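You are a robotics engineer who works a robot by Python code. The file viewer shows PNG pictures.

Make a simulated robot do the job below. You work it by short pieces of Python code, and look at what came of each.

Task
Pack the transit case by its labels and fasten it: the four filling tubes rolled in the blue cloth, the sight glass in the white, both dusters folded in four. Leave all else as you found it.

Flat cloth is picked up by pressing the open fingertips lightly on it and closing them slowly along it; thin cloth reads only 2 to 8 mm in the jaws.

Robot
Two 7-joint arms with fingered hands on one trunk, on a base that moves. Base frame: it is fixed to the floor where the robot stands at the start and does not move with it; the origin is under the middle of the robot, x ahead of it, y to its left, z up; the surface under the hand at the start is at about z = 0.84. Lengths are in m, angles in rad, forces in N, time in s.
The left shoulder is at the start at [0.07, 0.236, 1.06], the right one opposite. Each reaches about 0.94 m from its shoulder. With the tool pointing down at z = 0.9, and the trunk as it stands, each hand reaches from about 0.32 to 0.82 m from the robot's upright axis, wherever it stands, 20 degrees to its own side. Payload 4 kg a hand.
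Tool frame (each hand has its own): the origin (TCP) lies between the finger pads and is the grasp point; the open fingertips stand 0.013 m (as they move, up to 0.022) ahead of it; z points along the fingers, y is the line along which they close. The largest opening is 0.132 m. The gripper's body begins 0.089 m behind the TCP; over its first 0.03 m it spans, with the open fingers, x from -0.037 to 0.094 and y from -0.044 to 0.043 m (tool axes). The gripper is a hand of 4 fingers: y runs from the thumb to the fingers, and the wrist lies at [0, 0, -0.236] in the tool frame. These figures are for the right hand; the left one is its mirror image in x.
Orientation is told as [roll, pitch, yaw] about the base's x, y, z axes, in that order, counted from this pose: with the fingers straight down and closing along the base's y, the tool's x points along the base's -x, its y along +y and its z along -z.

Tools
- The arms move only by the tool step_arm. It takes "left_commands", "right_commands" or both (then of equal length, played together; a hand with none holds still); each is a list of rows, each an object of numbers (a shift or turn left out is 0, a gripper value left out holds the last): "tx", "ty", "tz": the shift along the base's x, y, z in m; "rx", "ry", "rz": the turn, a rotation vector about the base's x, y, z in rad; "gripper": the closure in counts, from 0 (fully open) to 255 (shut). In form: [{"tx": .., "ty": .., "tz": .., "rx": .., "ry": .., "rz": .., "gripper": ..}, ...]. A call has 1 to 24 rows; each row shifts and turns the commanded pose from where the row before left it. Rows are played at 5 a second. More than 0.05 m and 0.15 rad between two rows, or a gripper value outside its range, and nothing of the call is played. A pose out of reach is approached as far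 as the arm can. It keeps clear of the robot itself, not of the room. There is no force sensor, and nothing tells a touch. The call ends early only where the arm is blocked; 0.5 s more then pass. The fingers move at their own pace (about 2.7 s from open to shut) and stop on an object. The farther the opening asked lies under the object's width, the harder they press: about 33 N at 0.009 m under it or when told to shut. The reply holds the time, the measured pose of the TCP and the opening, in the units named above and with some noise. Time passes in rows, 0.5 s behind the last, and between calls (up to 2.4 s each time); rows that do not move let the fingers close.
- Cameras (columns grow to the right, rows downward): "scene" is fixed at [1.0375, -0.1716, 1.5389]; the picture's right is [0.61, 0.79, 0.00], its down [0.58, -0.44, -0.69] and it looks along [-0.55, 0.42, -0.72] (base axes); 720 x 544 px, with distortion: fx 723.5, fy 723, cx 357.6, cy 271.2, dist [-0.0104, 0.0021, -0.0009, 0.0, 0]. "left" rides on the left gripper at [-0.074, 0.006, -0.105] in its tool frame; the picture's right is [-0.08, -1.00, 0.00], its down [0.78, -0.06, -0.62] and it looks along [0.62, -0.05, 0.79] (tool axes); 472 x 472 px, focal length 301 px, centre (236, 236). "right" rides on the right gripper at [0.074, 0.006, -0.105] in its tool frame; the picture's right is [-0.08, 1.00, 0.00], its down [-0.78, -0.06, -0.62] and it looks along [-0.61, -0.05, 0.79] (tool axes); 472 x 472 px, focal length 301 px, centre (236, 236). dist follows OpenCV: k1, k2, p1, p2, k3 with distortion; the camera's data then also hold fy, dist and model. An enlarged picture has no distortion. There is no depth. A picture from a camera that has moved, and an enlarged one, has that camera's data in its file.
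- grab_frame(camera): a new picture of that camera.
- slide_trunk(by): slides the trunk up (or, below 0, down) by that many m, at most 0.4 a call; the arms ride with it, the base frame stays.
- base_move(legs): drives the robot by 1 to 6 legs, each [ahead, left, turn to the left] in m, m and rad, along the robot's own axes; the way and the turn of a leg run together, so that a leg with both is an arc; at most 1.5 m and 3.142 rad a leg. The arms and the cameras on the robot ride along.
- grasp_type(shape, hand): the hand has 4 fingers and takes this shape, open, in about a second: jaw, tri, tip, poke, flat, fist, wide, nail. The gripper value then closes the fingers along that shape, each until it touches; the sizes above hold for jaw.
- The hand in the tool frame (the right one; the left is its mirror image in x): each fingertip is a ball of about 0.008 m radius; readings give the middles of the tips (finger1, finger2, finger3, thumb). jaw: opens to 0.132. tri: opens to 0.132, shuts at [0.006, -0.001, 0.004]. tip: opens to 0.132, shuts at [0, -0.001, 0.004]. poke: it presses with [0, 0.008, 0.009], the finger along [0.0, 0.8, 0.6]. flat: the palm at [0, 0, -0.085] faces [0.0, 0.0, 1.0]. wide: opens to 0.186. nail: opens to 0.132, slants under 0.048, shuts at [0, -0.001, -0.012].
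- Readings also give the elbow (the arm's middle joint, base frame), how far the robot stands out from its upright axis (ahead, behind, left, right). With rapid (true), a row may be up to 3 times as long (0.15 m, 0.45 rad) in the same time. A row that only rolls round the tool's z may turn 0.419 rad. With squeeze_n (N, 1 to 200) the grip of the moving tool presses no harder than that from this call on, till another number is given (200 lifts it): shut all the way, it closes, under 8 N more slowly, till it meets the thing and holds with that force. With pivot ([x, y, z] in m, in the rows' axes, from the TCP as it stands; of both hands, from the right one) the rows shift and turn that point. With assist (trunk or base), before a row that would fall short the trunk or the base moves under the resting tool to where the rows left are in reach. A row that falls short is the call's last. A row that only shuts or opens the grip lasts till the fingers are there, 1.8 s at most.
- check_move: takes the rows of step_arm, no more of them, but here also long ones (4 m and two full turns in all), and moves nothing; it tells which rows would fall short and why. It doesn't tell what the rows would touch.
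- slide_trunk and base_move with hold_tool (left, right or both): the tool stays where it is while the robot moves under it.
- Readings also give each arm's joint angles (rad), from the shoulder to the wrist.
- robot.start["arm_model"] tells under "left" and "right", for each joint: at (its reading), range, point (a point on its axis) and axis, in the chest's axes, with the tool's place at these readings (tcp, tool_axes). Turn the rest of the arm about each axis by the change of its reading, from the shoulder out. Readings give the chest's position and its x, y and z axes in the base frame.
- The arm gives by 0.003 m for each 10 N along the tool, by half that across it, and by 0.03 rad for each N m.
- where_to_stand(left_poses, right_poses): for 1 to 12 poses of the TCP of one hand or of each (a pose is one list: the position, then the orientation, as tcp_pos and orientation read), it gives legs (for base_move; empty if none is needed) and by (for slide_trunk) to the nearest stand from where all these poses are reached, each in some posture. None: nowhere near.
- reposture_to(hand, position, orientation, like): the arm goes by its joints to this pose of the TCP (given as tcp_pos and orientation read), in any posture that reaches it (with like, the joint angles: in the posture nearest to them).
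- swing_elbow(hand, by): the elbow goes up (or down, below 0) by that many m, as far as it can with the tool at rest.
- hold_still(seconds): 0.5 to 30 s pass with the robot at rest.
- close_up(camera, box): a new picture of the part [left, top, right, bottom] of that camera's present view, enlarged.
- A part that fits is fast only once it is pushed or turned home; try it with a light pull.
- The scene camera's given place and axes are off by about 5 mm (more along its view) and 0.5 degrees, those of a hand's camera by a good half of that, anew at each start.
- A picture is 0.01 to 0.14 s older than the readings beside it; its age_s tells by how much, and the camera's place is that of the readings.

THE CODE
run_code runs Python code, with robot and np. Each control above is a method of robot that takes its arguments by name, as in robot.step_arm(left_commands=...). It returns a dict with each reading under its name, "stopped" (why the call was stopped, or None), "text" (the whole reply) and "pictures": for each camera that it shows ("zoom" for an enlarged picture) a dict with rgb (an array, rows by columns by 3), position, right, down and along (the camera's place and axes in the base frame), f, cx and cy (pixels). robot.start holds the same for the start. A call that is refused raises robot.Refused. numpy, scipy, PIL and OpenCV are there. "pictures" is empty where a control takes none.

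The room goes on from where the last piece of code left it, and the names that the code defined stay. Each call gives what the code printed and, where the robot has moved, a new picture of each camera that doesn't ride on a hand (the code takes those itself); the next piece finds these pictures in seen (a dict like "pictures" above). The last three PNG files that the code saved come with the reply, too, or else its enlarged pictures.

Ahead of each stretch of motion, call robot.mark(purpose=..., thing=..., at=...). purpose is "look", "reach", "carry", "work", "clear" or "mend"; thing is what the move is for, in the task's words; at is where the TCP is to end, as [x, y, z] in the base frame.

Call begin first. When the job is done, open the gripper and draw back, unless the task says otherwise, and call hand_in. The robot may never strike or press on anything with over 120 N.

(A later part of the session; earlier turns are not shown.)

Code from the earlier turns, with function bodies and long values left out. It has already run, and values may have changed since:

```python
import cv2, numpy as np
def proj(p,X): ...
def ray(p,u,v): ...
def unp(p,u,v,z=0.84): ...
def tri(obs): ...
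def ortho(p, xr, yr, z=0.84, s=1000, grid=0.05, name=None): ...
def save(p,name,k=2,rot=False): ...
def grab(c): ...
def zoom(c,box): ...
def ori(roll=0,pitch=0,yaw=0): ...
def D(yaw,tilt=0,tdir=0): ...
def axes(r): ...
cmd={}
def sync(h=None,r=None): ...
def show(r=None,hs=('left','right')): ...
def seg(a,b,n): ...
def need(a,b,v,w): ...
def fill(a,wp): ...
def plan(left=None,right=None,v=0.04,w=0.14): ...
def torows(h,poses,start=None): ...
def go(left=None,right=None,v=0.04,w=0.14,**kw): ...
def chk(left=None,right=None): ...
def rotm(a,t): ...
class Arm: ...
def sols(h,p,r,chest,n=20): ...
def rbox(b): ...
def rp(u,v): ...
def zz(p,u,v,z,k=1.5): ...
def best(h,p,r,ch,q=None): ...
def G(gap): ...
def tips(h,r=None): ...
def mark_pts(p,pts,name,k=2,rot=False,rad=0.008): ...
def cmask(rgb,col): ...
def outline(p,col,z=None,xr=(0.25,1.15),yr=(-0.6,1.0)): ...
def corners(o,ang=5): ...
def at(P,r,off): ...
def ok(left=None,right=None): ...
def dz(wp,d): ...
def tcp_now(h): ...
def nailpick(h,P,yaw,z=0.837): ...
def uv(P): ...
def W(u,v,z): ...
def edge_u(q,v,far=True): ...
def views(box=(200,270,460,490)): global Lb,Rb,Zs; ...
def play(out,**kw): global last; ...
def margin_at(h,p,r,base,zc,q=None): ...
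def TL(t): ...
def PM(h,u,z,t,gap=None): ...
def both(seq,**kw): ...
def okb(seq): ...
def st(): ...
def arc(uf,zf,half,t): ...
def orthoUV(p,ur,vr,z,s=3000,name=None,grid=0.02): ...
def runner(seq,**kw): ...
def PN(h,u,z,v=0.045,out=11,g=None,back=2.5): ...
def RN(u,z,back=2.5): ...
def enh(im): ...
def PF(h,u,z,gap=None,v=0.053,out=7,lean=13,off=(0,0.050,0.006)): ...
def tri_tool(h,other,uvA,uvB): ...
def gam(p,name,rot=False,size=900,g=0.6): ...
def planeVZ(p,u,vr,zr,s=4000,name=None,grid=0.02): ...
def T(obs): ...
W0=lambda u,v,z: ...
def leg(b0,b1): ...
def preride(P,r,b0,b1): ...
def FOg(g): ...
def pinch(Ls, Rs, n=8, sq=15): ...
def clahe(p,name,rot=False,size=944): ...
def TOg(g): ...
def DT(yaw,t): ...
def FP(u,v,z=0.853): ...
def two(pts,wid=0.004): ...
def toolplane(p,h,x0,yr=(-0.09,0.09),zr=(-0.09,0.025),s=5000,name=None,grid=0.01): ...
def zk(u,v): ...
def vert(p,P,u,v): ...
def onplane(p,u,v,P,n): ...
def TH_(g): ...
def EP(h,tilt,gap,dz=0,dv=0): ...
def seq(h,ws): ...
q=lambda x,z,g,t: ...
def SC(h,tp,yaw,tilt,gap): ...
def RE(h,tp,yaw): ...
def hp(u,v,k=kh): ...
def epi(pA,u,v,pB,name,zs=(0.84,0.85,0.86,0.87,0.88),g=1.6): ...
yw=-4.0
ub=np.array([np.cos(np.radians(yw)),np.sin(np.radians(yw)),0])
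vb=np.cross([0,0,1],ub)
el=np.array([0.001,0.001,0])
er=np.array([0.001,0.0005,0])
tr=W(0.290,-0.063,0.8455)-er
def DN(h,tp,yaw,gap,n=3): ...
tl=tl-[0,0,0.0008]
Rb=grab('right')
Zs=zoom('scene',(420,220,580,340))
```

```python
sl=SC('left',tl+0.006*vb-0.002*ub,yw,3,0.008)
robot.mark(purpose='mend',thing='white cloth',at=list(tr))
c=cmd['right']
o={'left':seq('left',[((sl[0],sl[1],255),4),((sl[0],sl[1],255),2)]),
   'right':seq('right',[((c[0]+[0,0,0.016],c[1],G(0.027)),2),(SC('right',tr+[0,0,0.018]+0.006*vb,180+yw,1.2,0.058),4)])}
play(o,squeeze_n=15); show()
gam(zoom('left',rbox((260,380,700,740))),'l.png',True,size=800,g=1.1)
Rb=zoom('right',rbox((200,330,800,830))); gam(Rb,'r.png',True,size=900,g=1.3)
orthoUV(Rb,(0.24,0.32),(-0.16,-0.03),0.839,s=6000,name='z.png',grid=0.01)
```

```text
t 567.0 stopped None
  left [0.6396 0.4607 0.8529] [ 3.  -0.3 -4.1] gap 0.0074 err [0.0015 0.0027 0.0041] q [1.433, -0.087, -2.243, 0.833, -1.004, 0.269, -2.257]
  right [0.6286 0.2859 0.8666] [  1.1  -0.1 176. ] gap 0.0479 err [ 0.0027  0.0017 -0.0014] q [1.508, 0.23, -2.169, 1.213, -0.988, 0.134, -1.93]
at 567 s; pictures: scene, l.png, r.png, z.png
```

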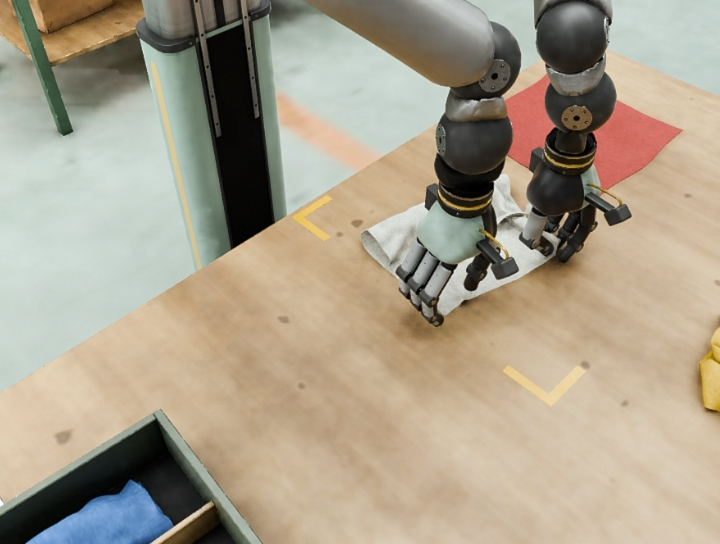

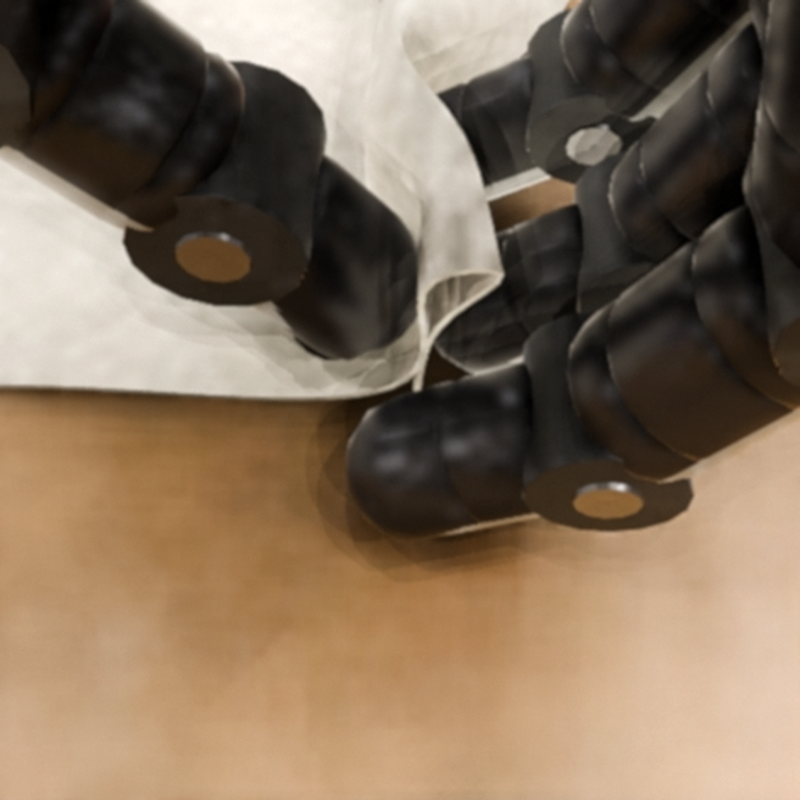

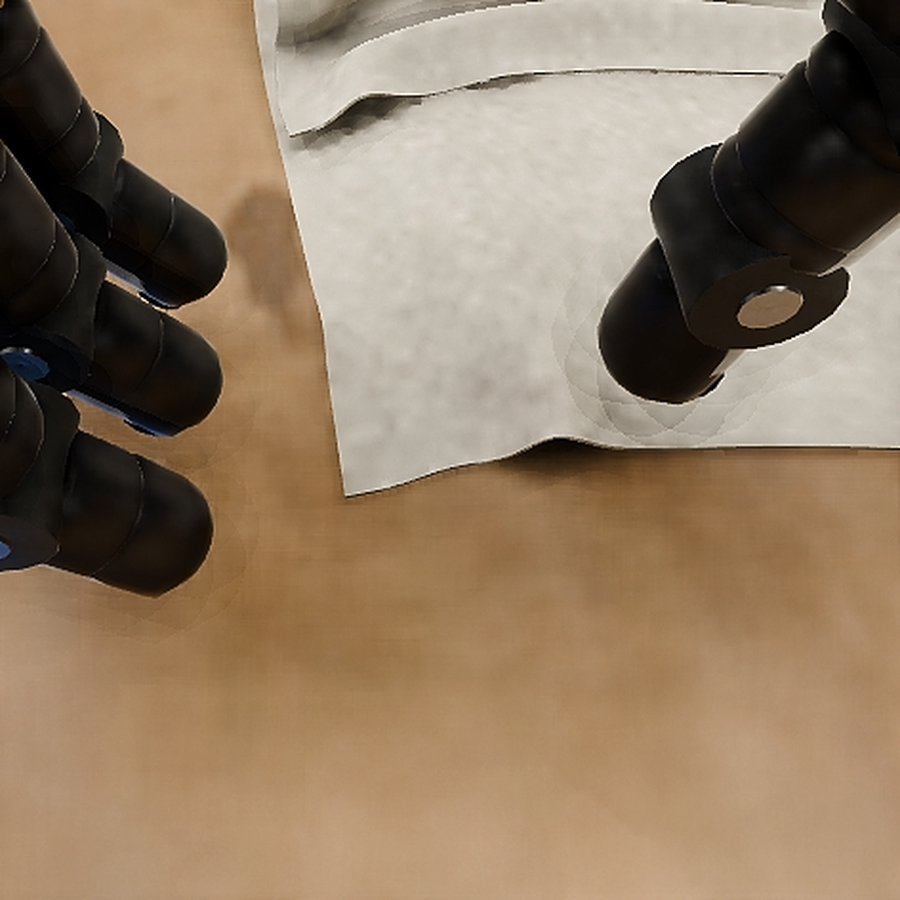

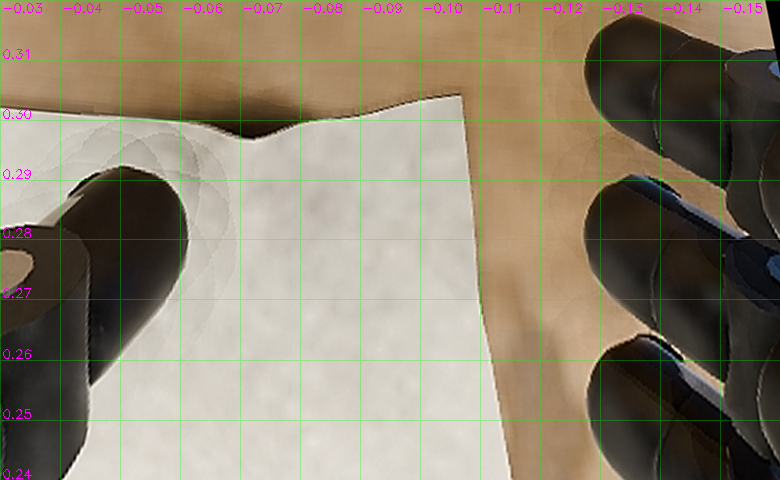

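```python
tr=W(0.289,-0.043,0.8440)-np.array([0.002,0.001,0])
o={'right':seq('right',[(SC('right',tr+[0,0,0.013],180+yw,1.8,0.057),2),(SC('right',tr,180+yw,1.8,0.057),2)])}
play(o,squeeze_n=15); print(uv(tips('right')).round(4).tolist(),tips('right')[:,2].round(4))
play({'right':seq('right',[(SC('right',tr,180+yw,4,0.028),7)])},squeeze_n=15)
show(hs=['right']); print(uv(tips('right')).round(4).tolist(),tips('right')[:,2].round(4))
gam(zoom('right',rbox((260,380,700,740))),'r.png',True,size=800,g=1.1)
```

```text
[[0.3138, -0.1177], [0.2905, -0.1179], [0.2671, -0.1166], [0.2899, -0.0426]] [0.8494 0.848  0.849  0.8498]
t 571.0 stopped None
  right [0.6293 0.3142 0.8518] [  2.6   0.1 176.2] gap 0.0259 err [0.0033 0.0013 0.0025] q [1.569, 0.045, -2.438, 1.157, -0.791, 0.297, -1.742]
[[0.3137, -0.082], [0.2905, -0.082], [0.2677, -0.082], [0.29, -0.0507]] [0.8499 0.8499 0.8494 0.8503]
at 571 s; pictures: scene, r.png
```

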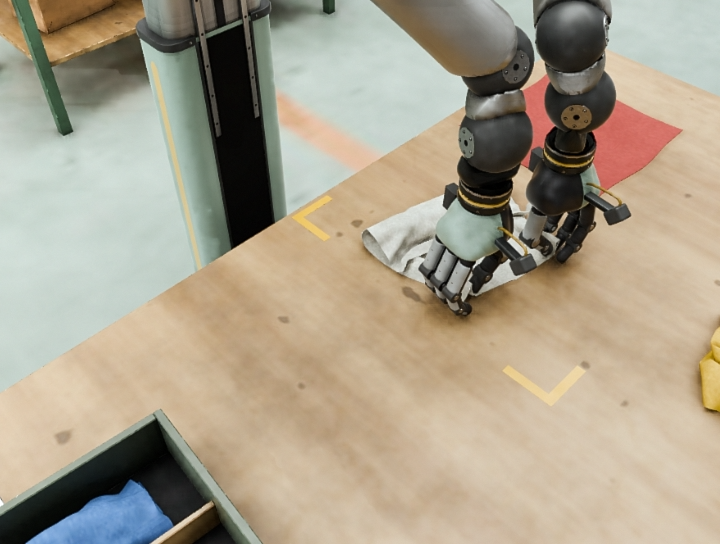

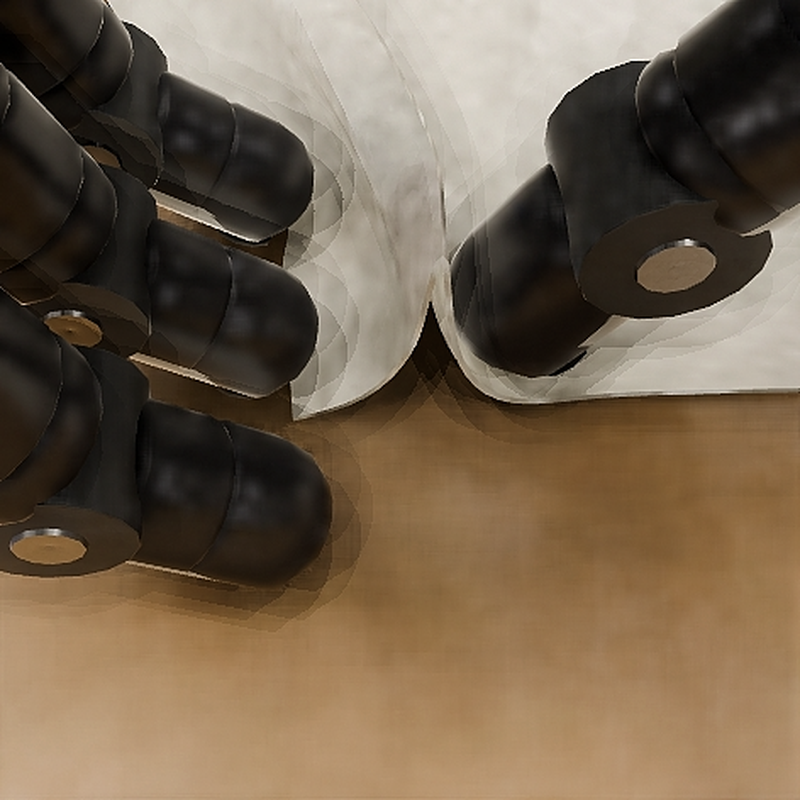

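```python
sr=SC('right',tr-0.005*vb-0.002*ub,180+yw,4,0.008)
pinch(None,(sr[0],sr[1]),n=4); show(hs=['right'])
robot.mark(purpose='work',thing='white cloth',at=list(W(0.115,0.09,0.87)))
print(uv(cmd['left'][0]),uv(cmd['right'][0]))
go(left=[(W(0.284,0.078,0.875),D(yw,5,yw),None)],right=[(W(0.283,-0.074,0.875),D(180+yw,5,yw),None)],v=0.007,squeeze_n=15); show()
views((360,150,620,345))
```

```text
t 573.4 stopped None
  right [0.6264 0.3153 0.8527] [  2.9   0.1 176.1] gap 0.0096 err [ 0.0021 -0.0027  0.0041] q [1.606, 0.0, -2.539, 1.182, -0.696, 0.342, -1.653]
[0.2891 0.0782] [ 0.2851 -0.0623]
t 575.0 stopped None
  left [0.6349 0.4559 0.8747] [-0.7 -5.1 -4.2] gap 0.0007 err [ 0.0019 -0.0022 -0.0003] q [1.485, 0.077, -2.128, 1.115, -0.956, 0.089, -2.197]
  right [0.6236 0.3067 0.8739] [ -1.    4.8 176.1] gap 0.0019 err [ 0.0022  0.0001 -0.0011] q [1.635, 0.178, -2.375, 1.388, -0.764, 0.108, -1.71]
at 575 s; pictures: scene, r.png, l.png, z.png
```

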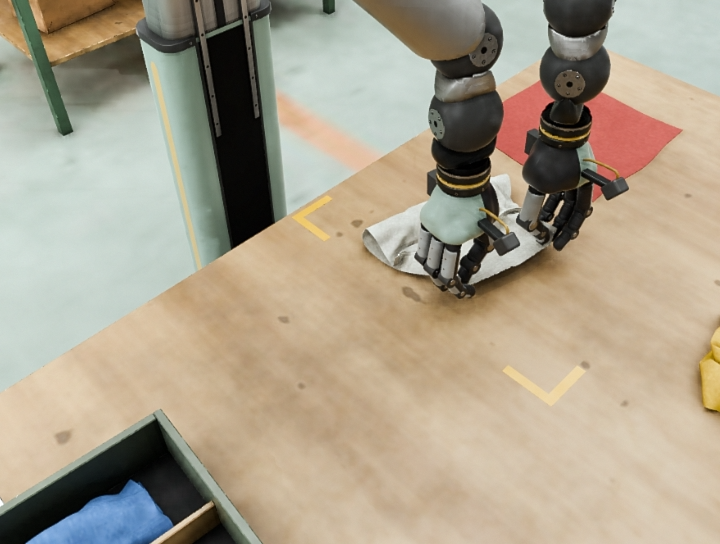

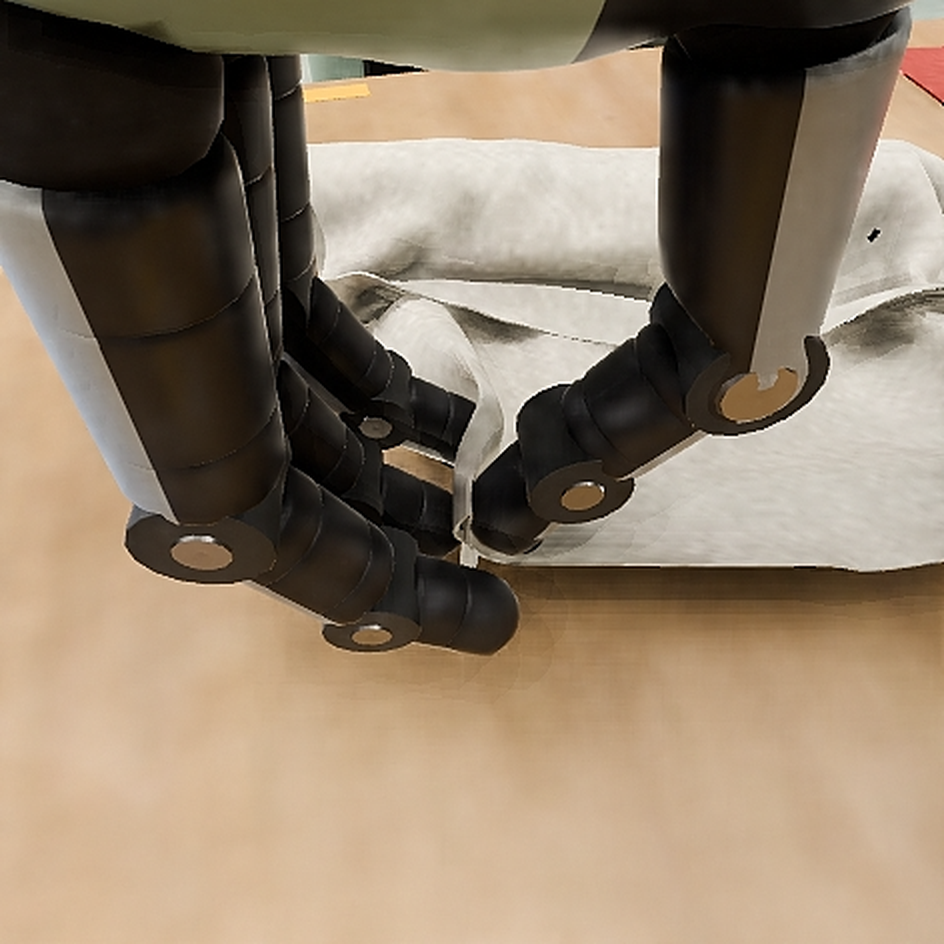

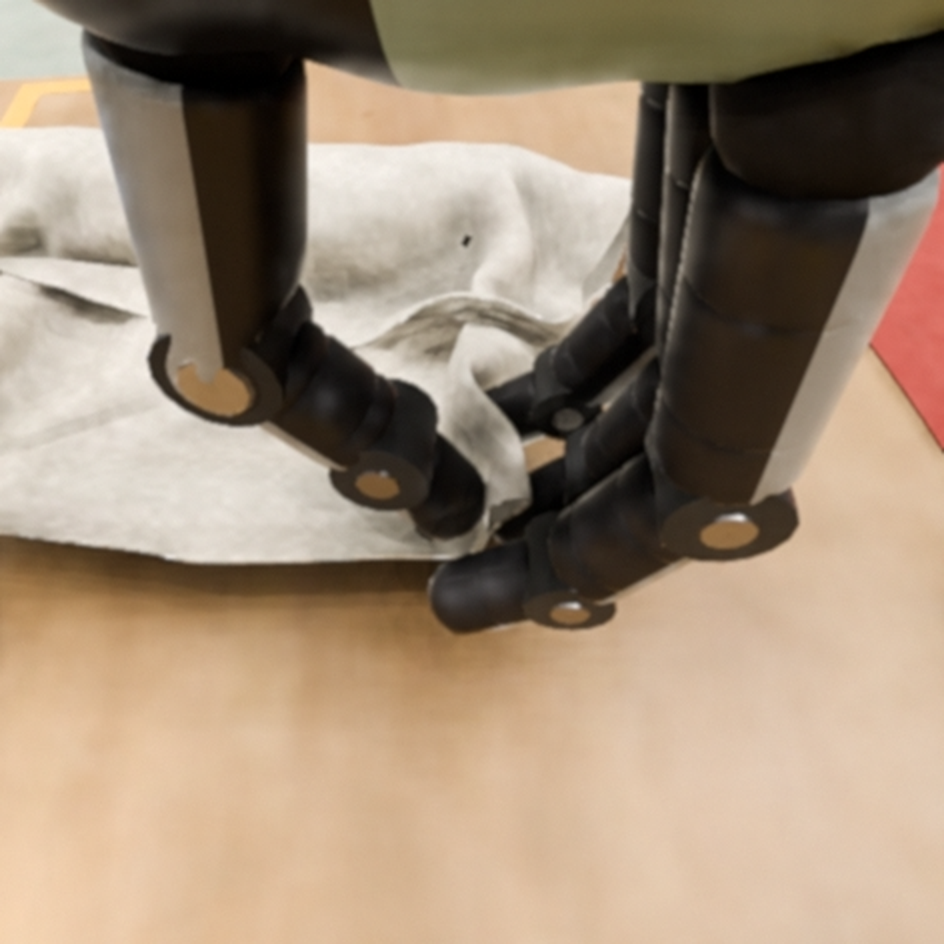

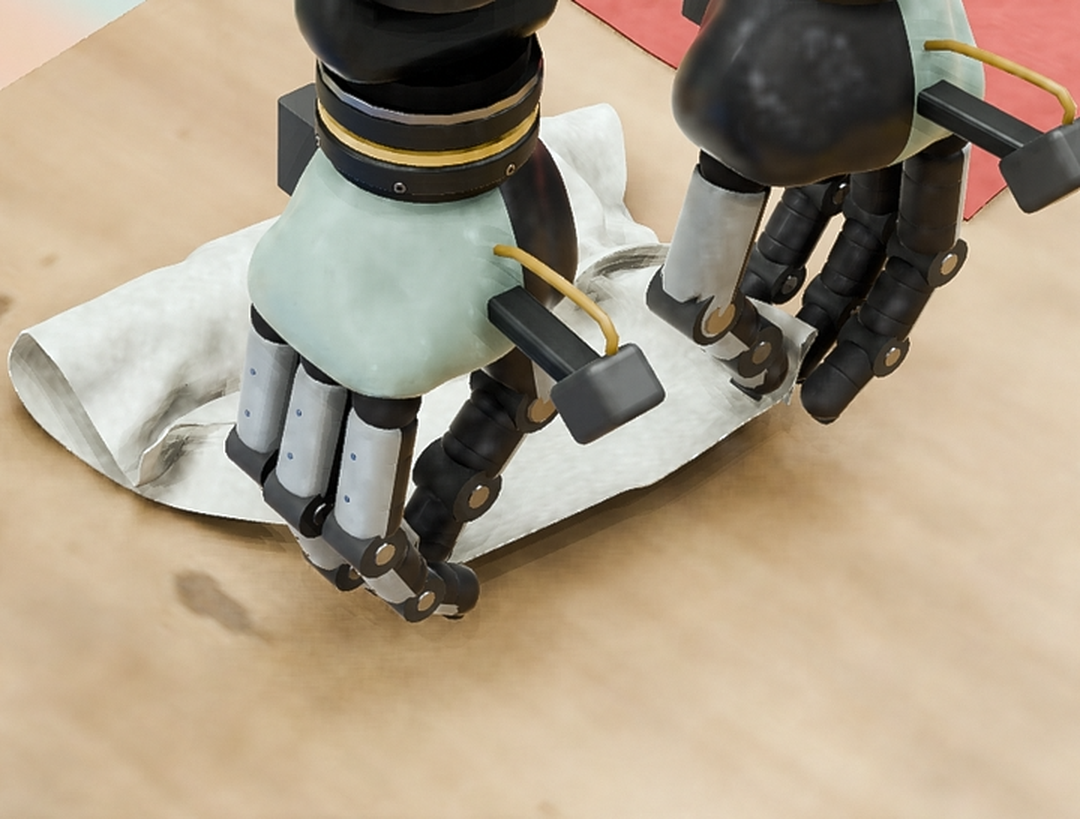

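```python
import inspect
views((200,270,460,490))
S=grab('scene'); save(S,'s.png')
show()
```

```text
t 575.0 stopped None
  left [0.6349 0.4559 0.8747] [-0.7 -5.1 -4.2] gap 0.0007 err [ 0.0019 -0.0022 -0.0003] q [1.485, 0.077, -2.128, 1.115, -0.956, 0.089, -2.197]
  right [0.6236 0.3067 0.8739] [ -1.    4.8 176.1] gap 0.0019 err [ 0.0022  0.0001 -0.0011] q [1.635, 0.178, -2.375, 1.388, -0.764, 0.108, -1.71]
at 575 s; pictures: l.png, z.png, s.png
```

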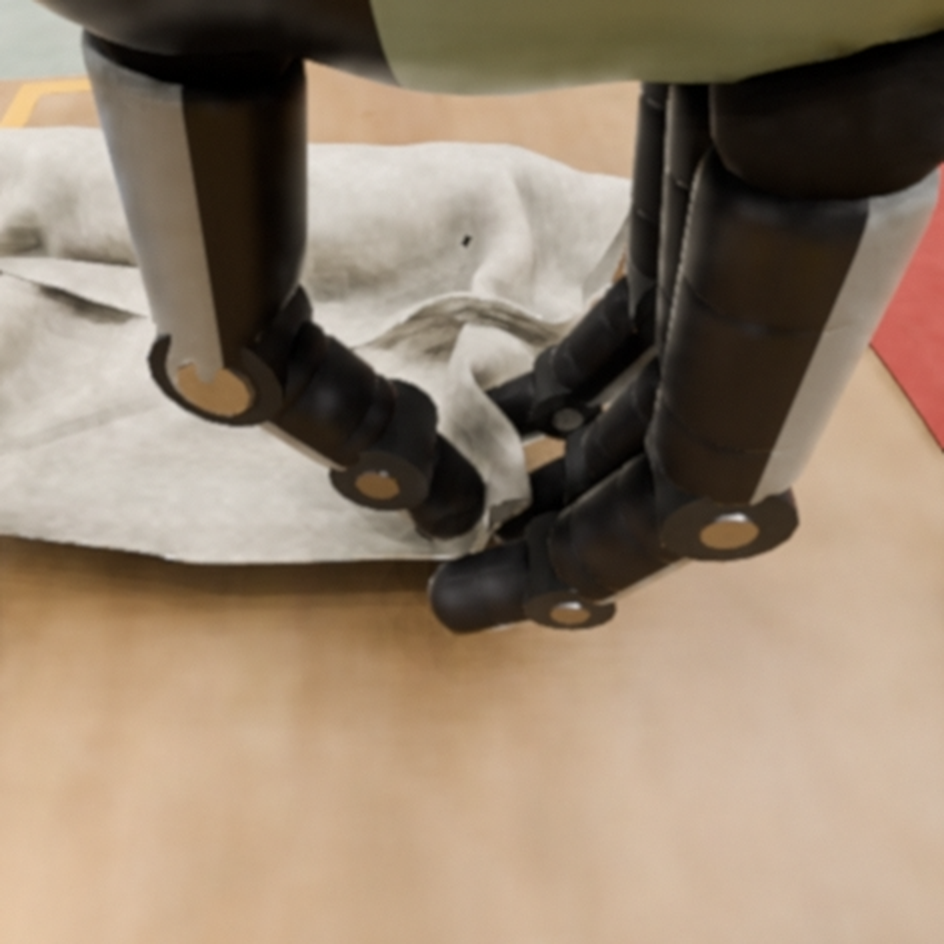

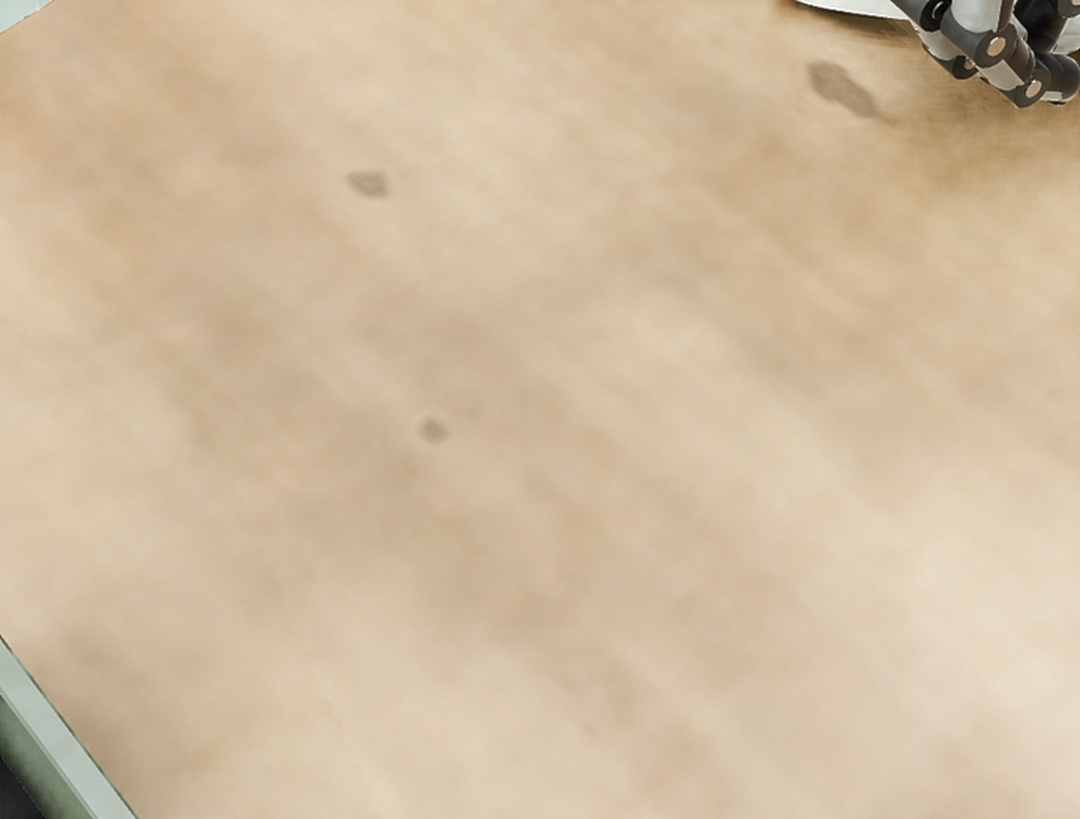

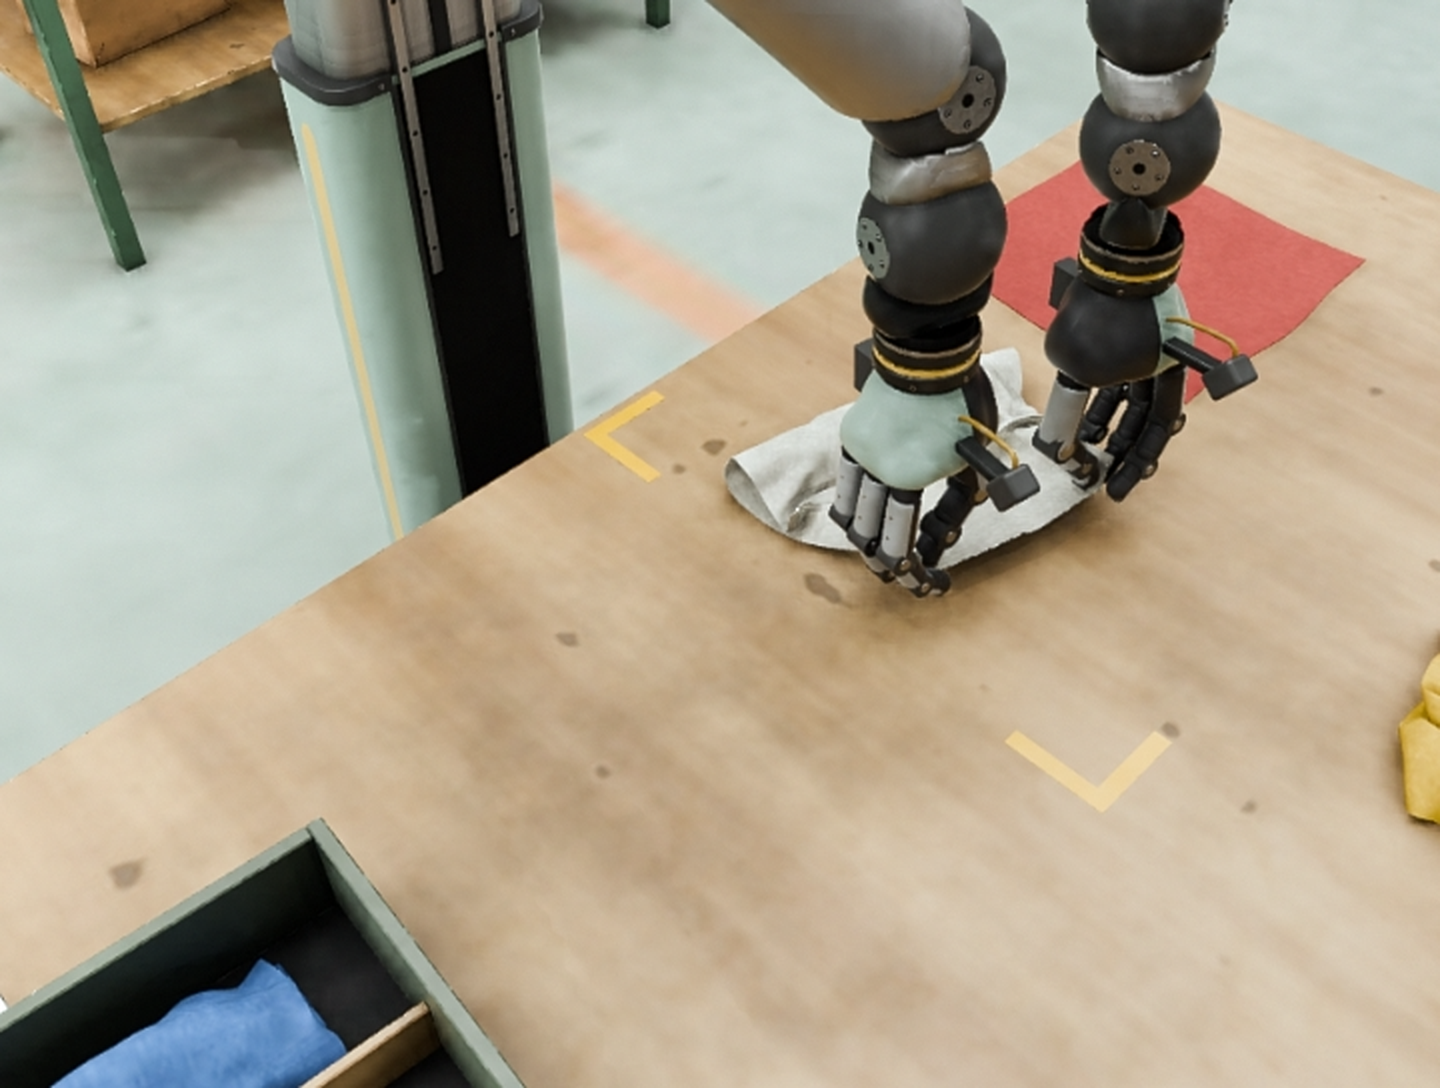

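View /tmp/r.png

```text
The path /tmp/r.png does not exist. Please provide a valid path.
```

```python
import os; print(os.getcwd())
def LR(u,z,t,vl=0.078,vr=-0.074,g=255.):
    return (W(u,vl,z),D(yw,t,yw),g),(W(u,vr,z),D(180+yw,t,yw),g)
for tf in (40,50,60,70):
    pts=[(0.262,0.905,5+(tf-5)*.25),(0.215,0.938,5+(tf-5)*.5),(0.165,0.938,5+(tf-5)*.75),(0.13,0.91,tf),(0.115,0.89,tf)]
    Ls,Rs=zip(*[LR(*p) for p in pts])
    print(tf, ok(list(Ls),list(Rs)))
Zs=zoom('scene',(340,150,600,330)); save(Zs,'z.png',k=1.5)
orthoUV(S,(0.06,0.32),(-0.18,0.18),0.85,2800,'o.png')
save(Rb,'r.png',rot=True)
```

```text
/workdir/runs/start0
40 True
50 right hand would fall short: row 4, 5 (row 4: joint 3, 5 at its end (1 is at the shoulder); short by 0.015 m and 0.07 rad; another posture of the arm 
60 right hand would fall short: row 4, 5 (row 4: joint 3, 5 at its end (1 is at the shoulder); short by 0.037 m and 0.209 rad; another posture of the arm
70 right hand would fall short: row 3, 4, 5 (row 3: joint 3, 5 at its end (1 is at the shoulder); short by 0.01 m and 0.052 rad; another posture of the a
at 575 s; pictures: scene, z.png, o.png, r.png
```

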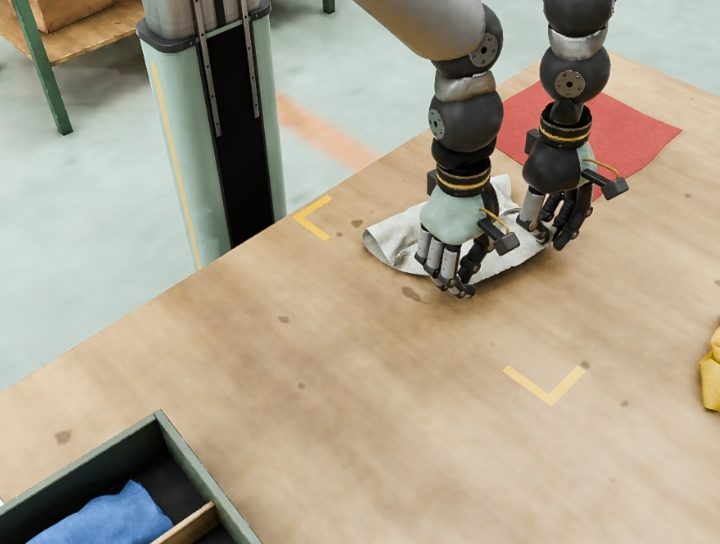

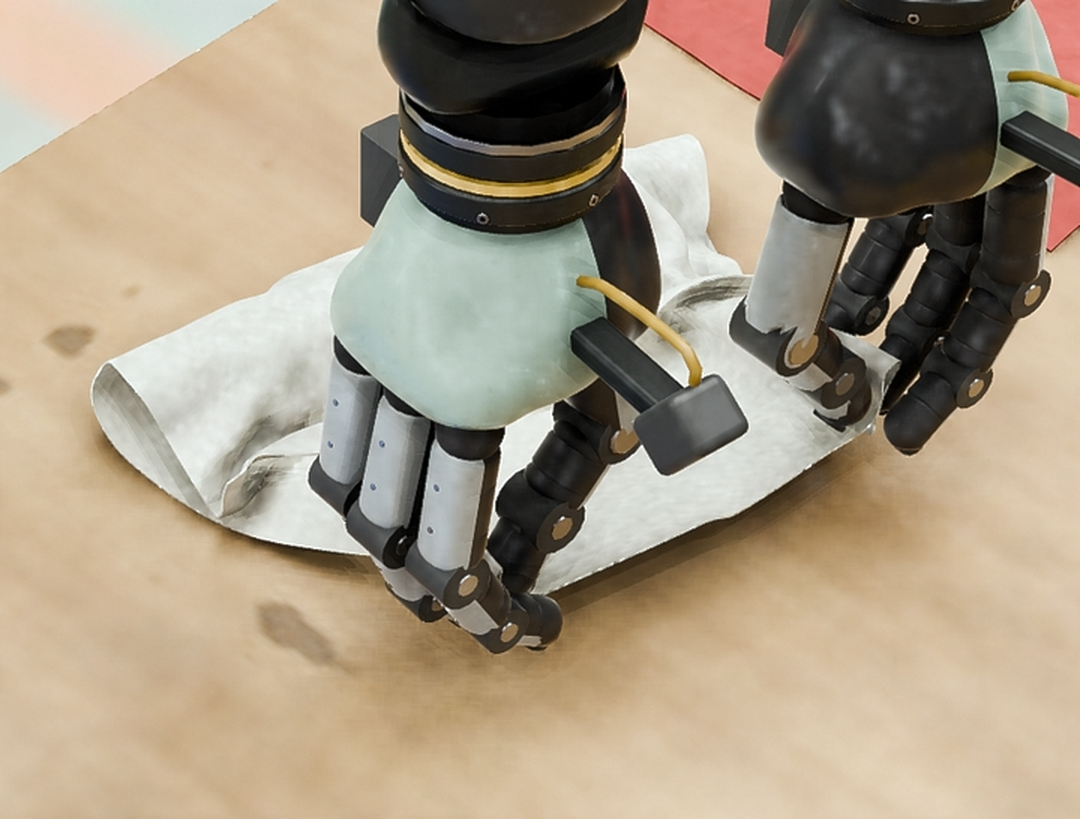

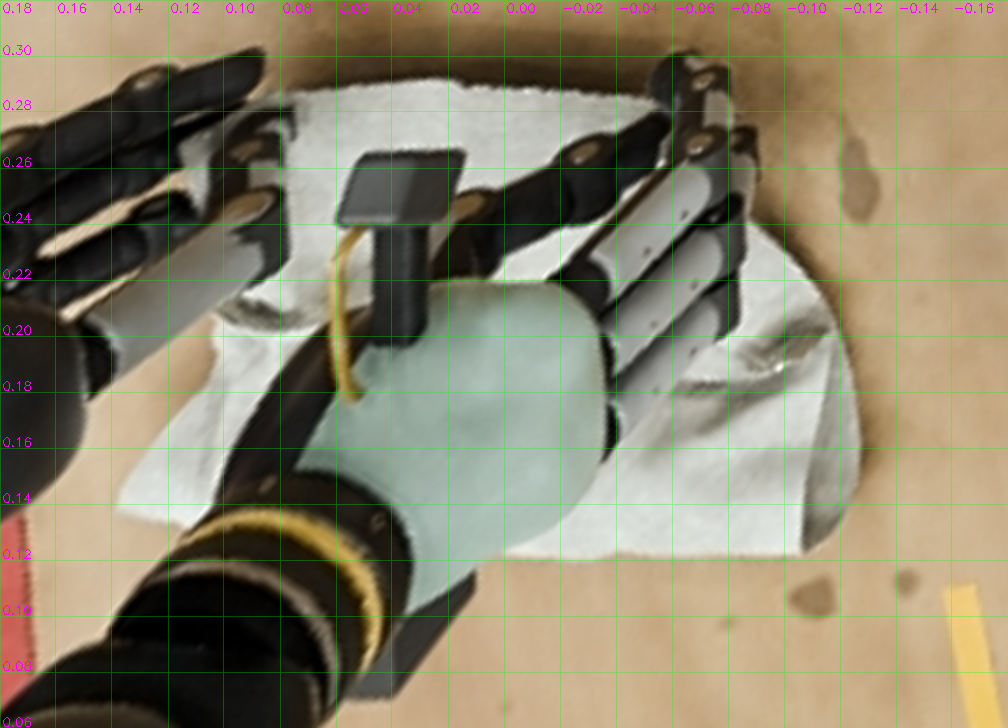

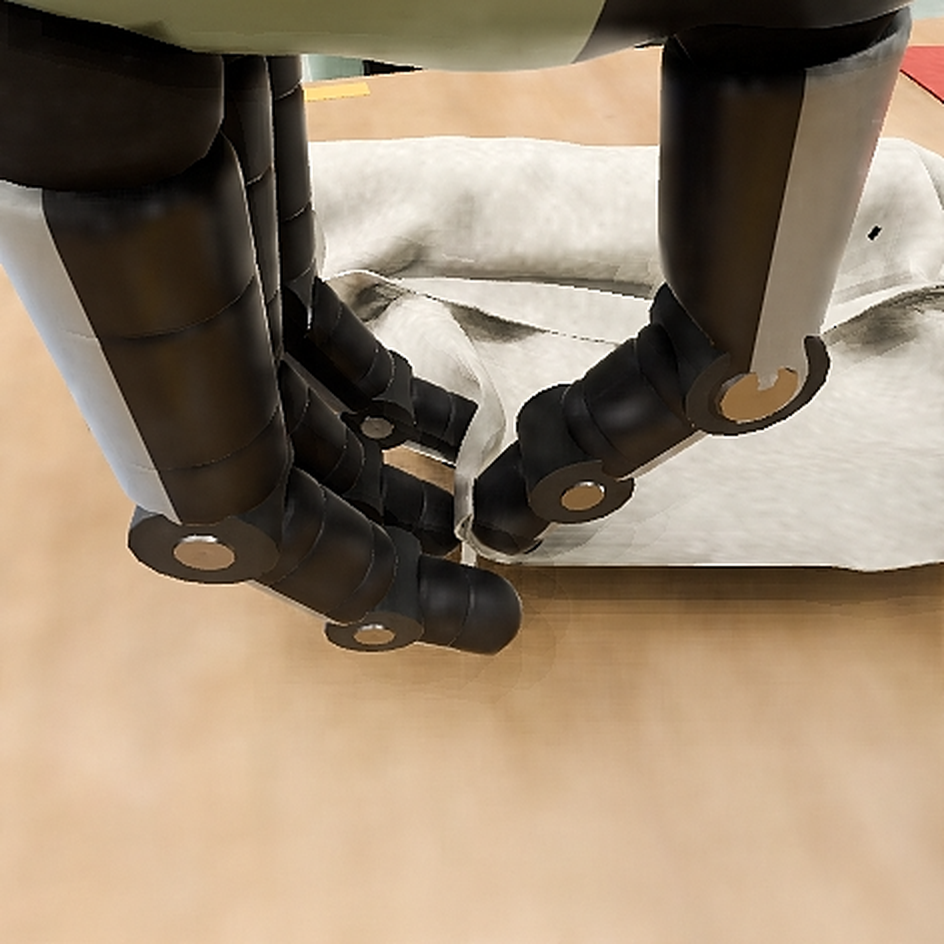

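```python
pts=[(0.272,0.892,10),(0.25,0.912,16),(0.212,0.932,24),(0.17,0.929,32),(0.138,0.91,39)]
Ls,Rs=zip(*[LR(*p) for p in pts])
robot.mark(purpose='work',thing='white cloth',at=list(map(float,Rs[-1][0])))
out={'left':seq('left',[(w,2) for w in Ls]),'right':seq('right',[(w,2) for w in Rs])}
play(out); show()
views((340,150,600,330))
```

```text
t 577.7 stopped None
  left [0.485  0.4675 0.9075] [ -0.6 -39.   -3.8] gap 0.0001 err [-0.0024 -0.0008 -0.0025] q [1.48, 0.312, -2.264, 2.089, -0.857, -1.094, -1.705]
  right [0.4787 0.3174 0.9114] [ -1.   39.  176.1] gap 0.0003 err [0.0019 0.0007 0.0014] q [1.56, -0.087, -2.398, 2.058, -1.374, -0.881, -0.634]
at 578 s; pictures: scene, r.png, l.png, z.png
```

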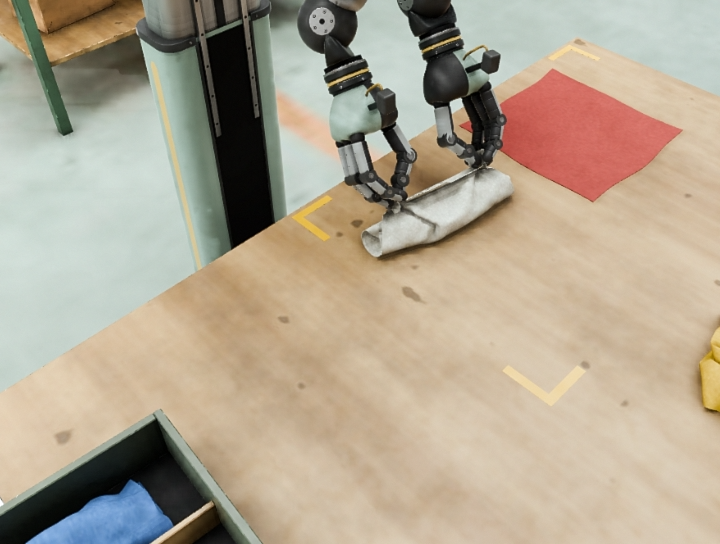

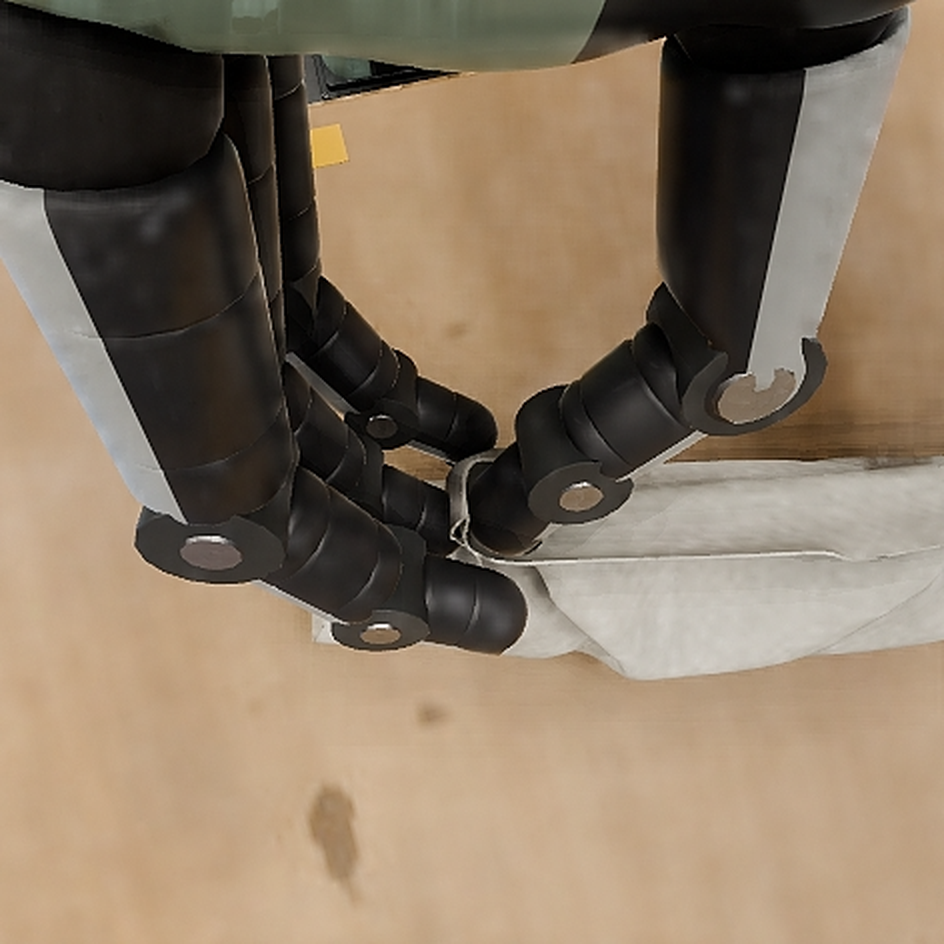

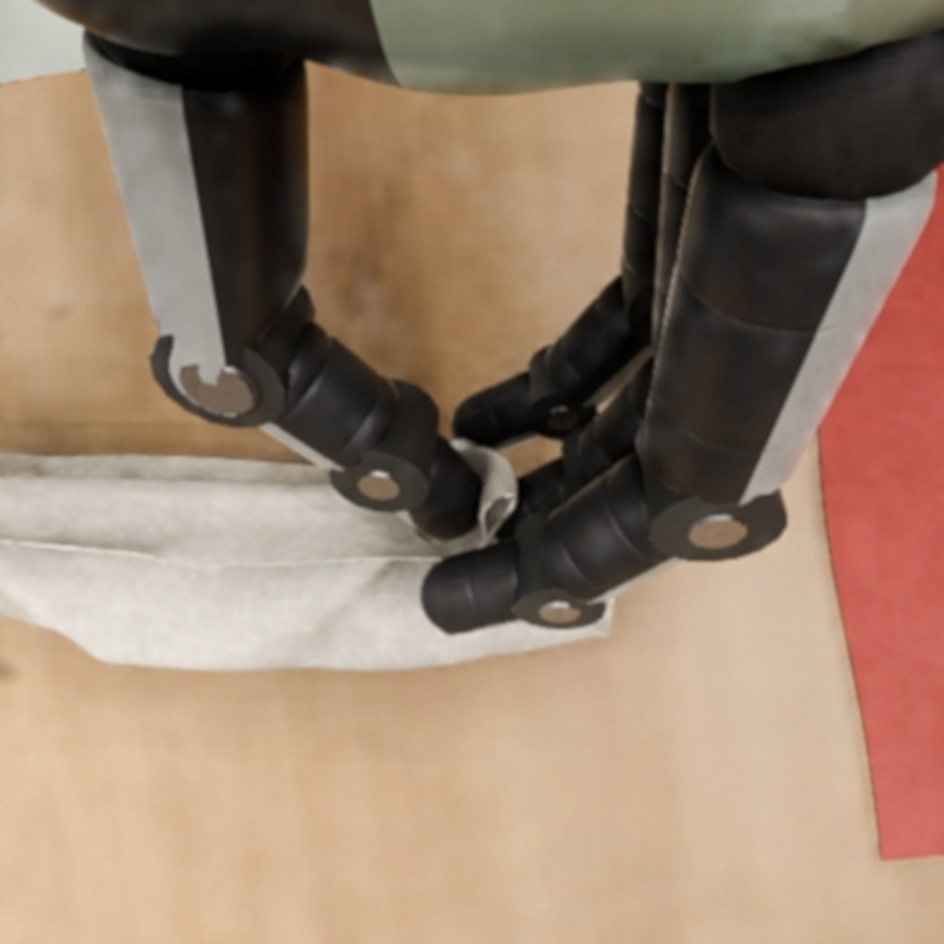

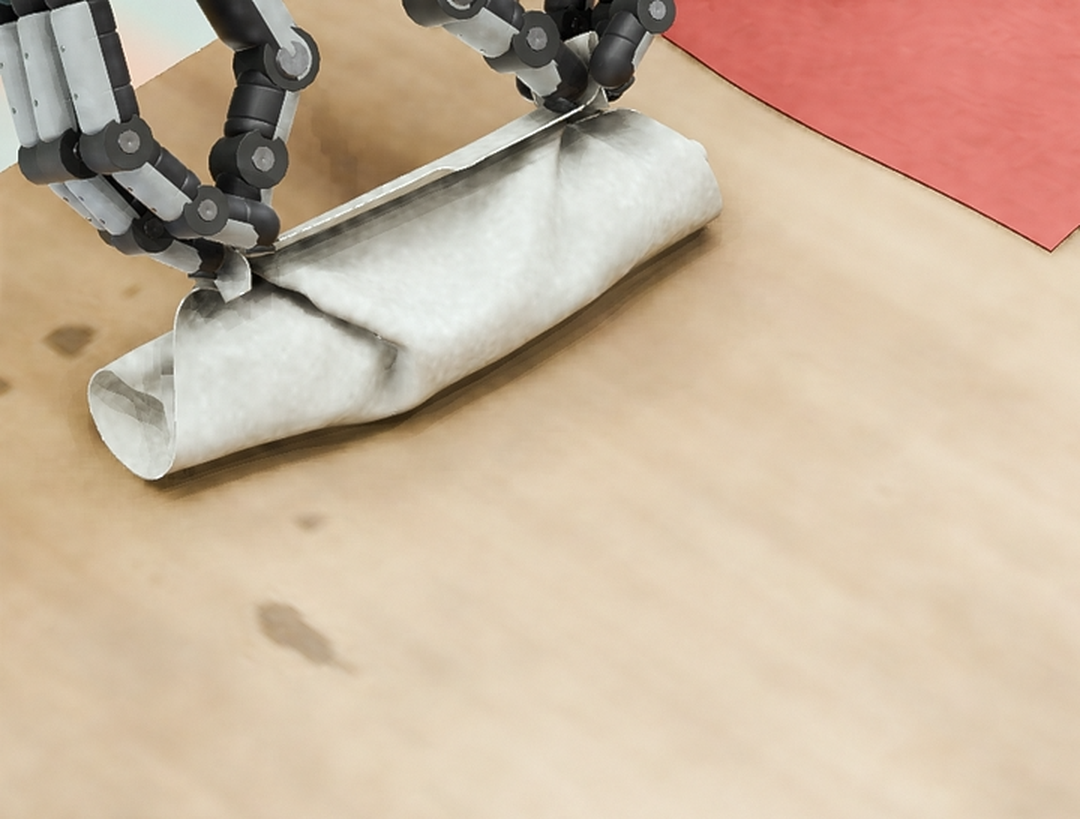

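```python
pts=[(0.12,0.898,41),(0.106,0.884,41)]
Ls,Rs=zip(*[LR(*p) for p in pts])
print(ok(list(Ls),list(Rs)))
robot.mark(purpose='work',thing='white cloth',at=list(map(float,Rs[-1][0])))
out={'left':seq('left',[(w,2) for w in Ls]),'right':seq('right',[(w,2) for w in Rs])}
play(out); show()
views((340,150,540,290))
```

```text
True
t 579.1 stopped None
  left [0.4539 0.4692 0.8831] [ -0.7 -40.9  -3.7] gap 0.0001 err [-0.0016 -0.0013 -0.0009] q [1.408, 0.279, -2.346, 2.1, -0.784, -1.237, -1.7]
  right [0.4472 0.3169 0.8826] [ -1.1  41.  175.8] gap 0.0003 err [ 0.0023 -0.002  -0.0014] q [1.466, -0.262, -2.513, 2.012, -1.473, -0.892, -0.372]
at 579 s; pictures: scene, r.png, l.png, z.png
```

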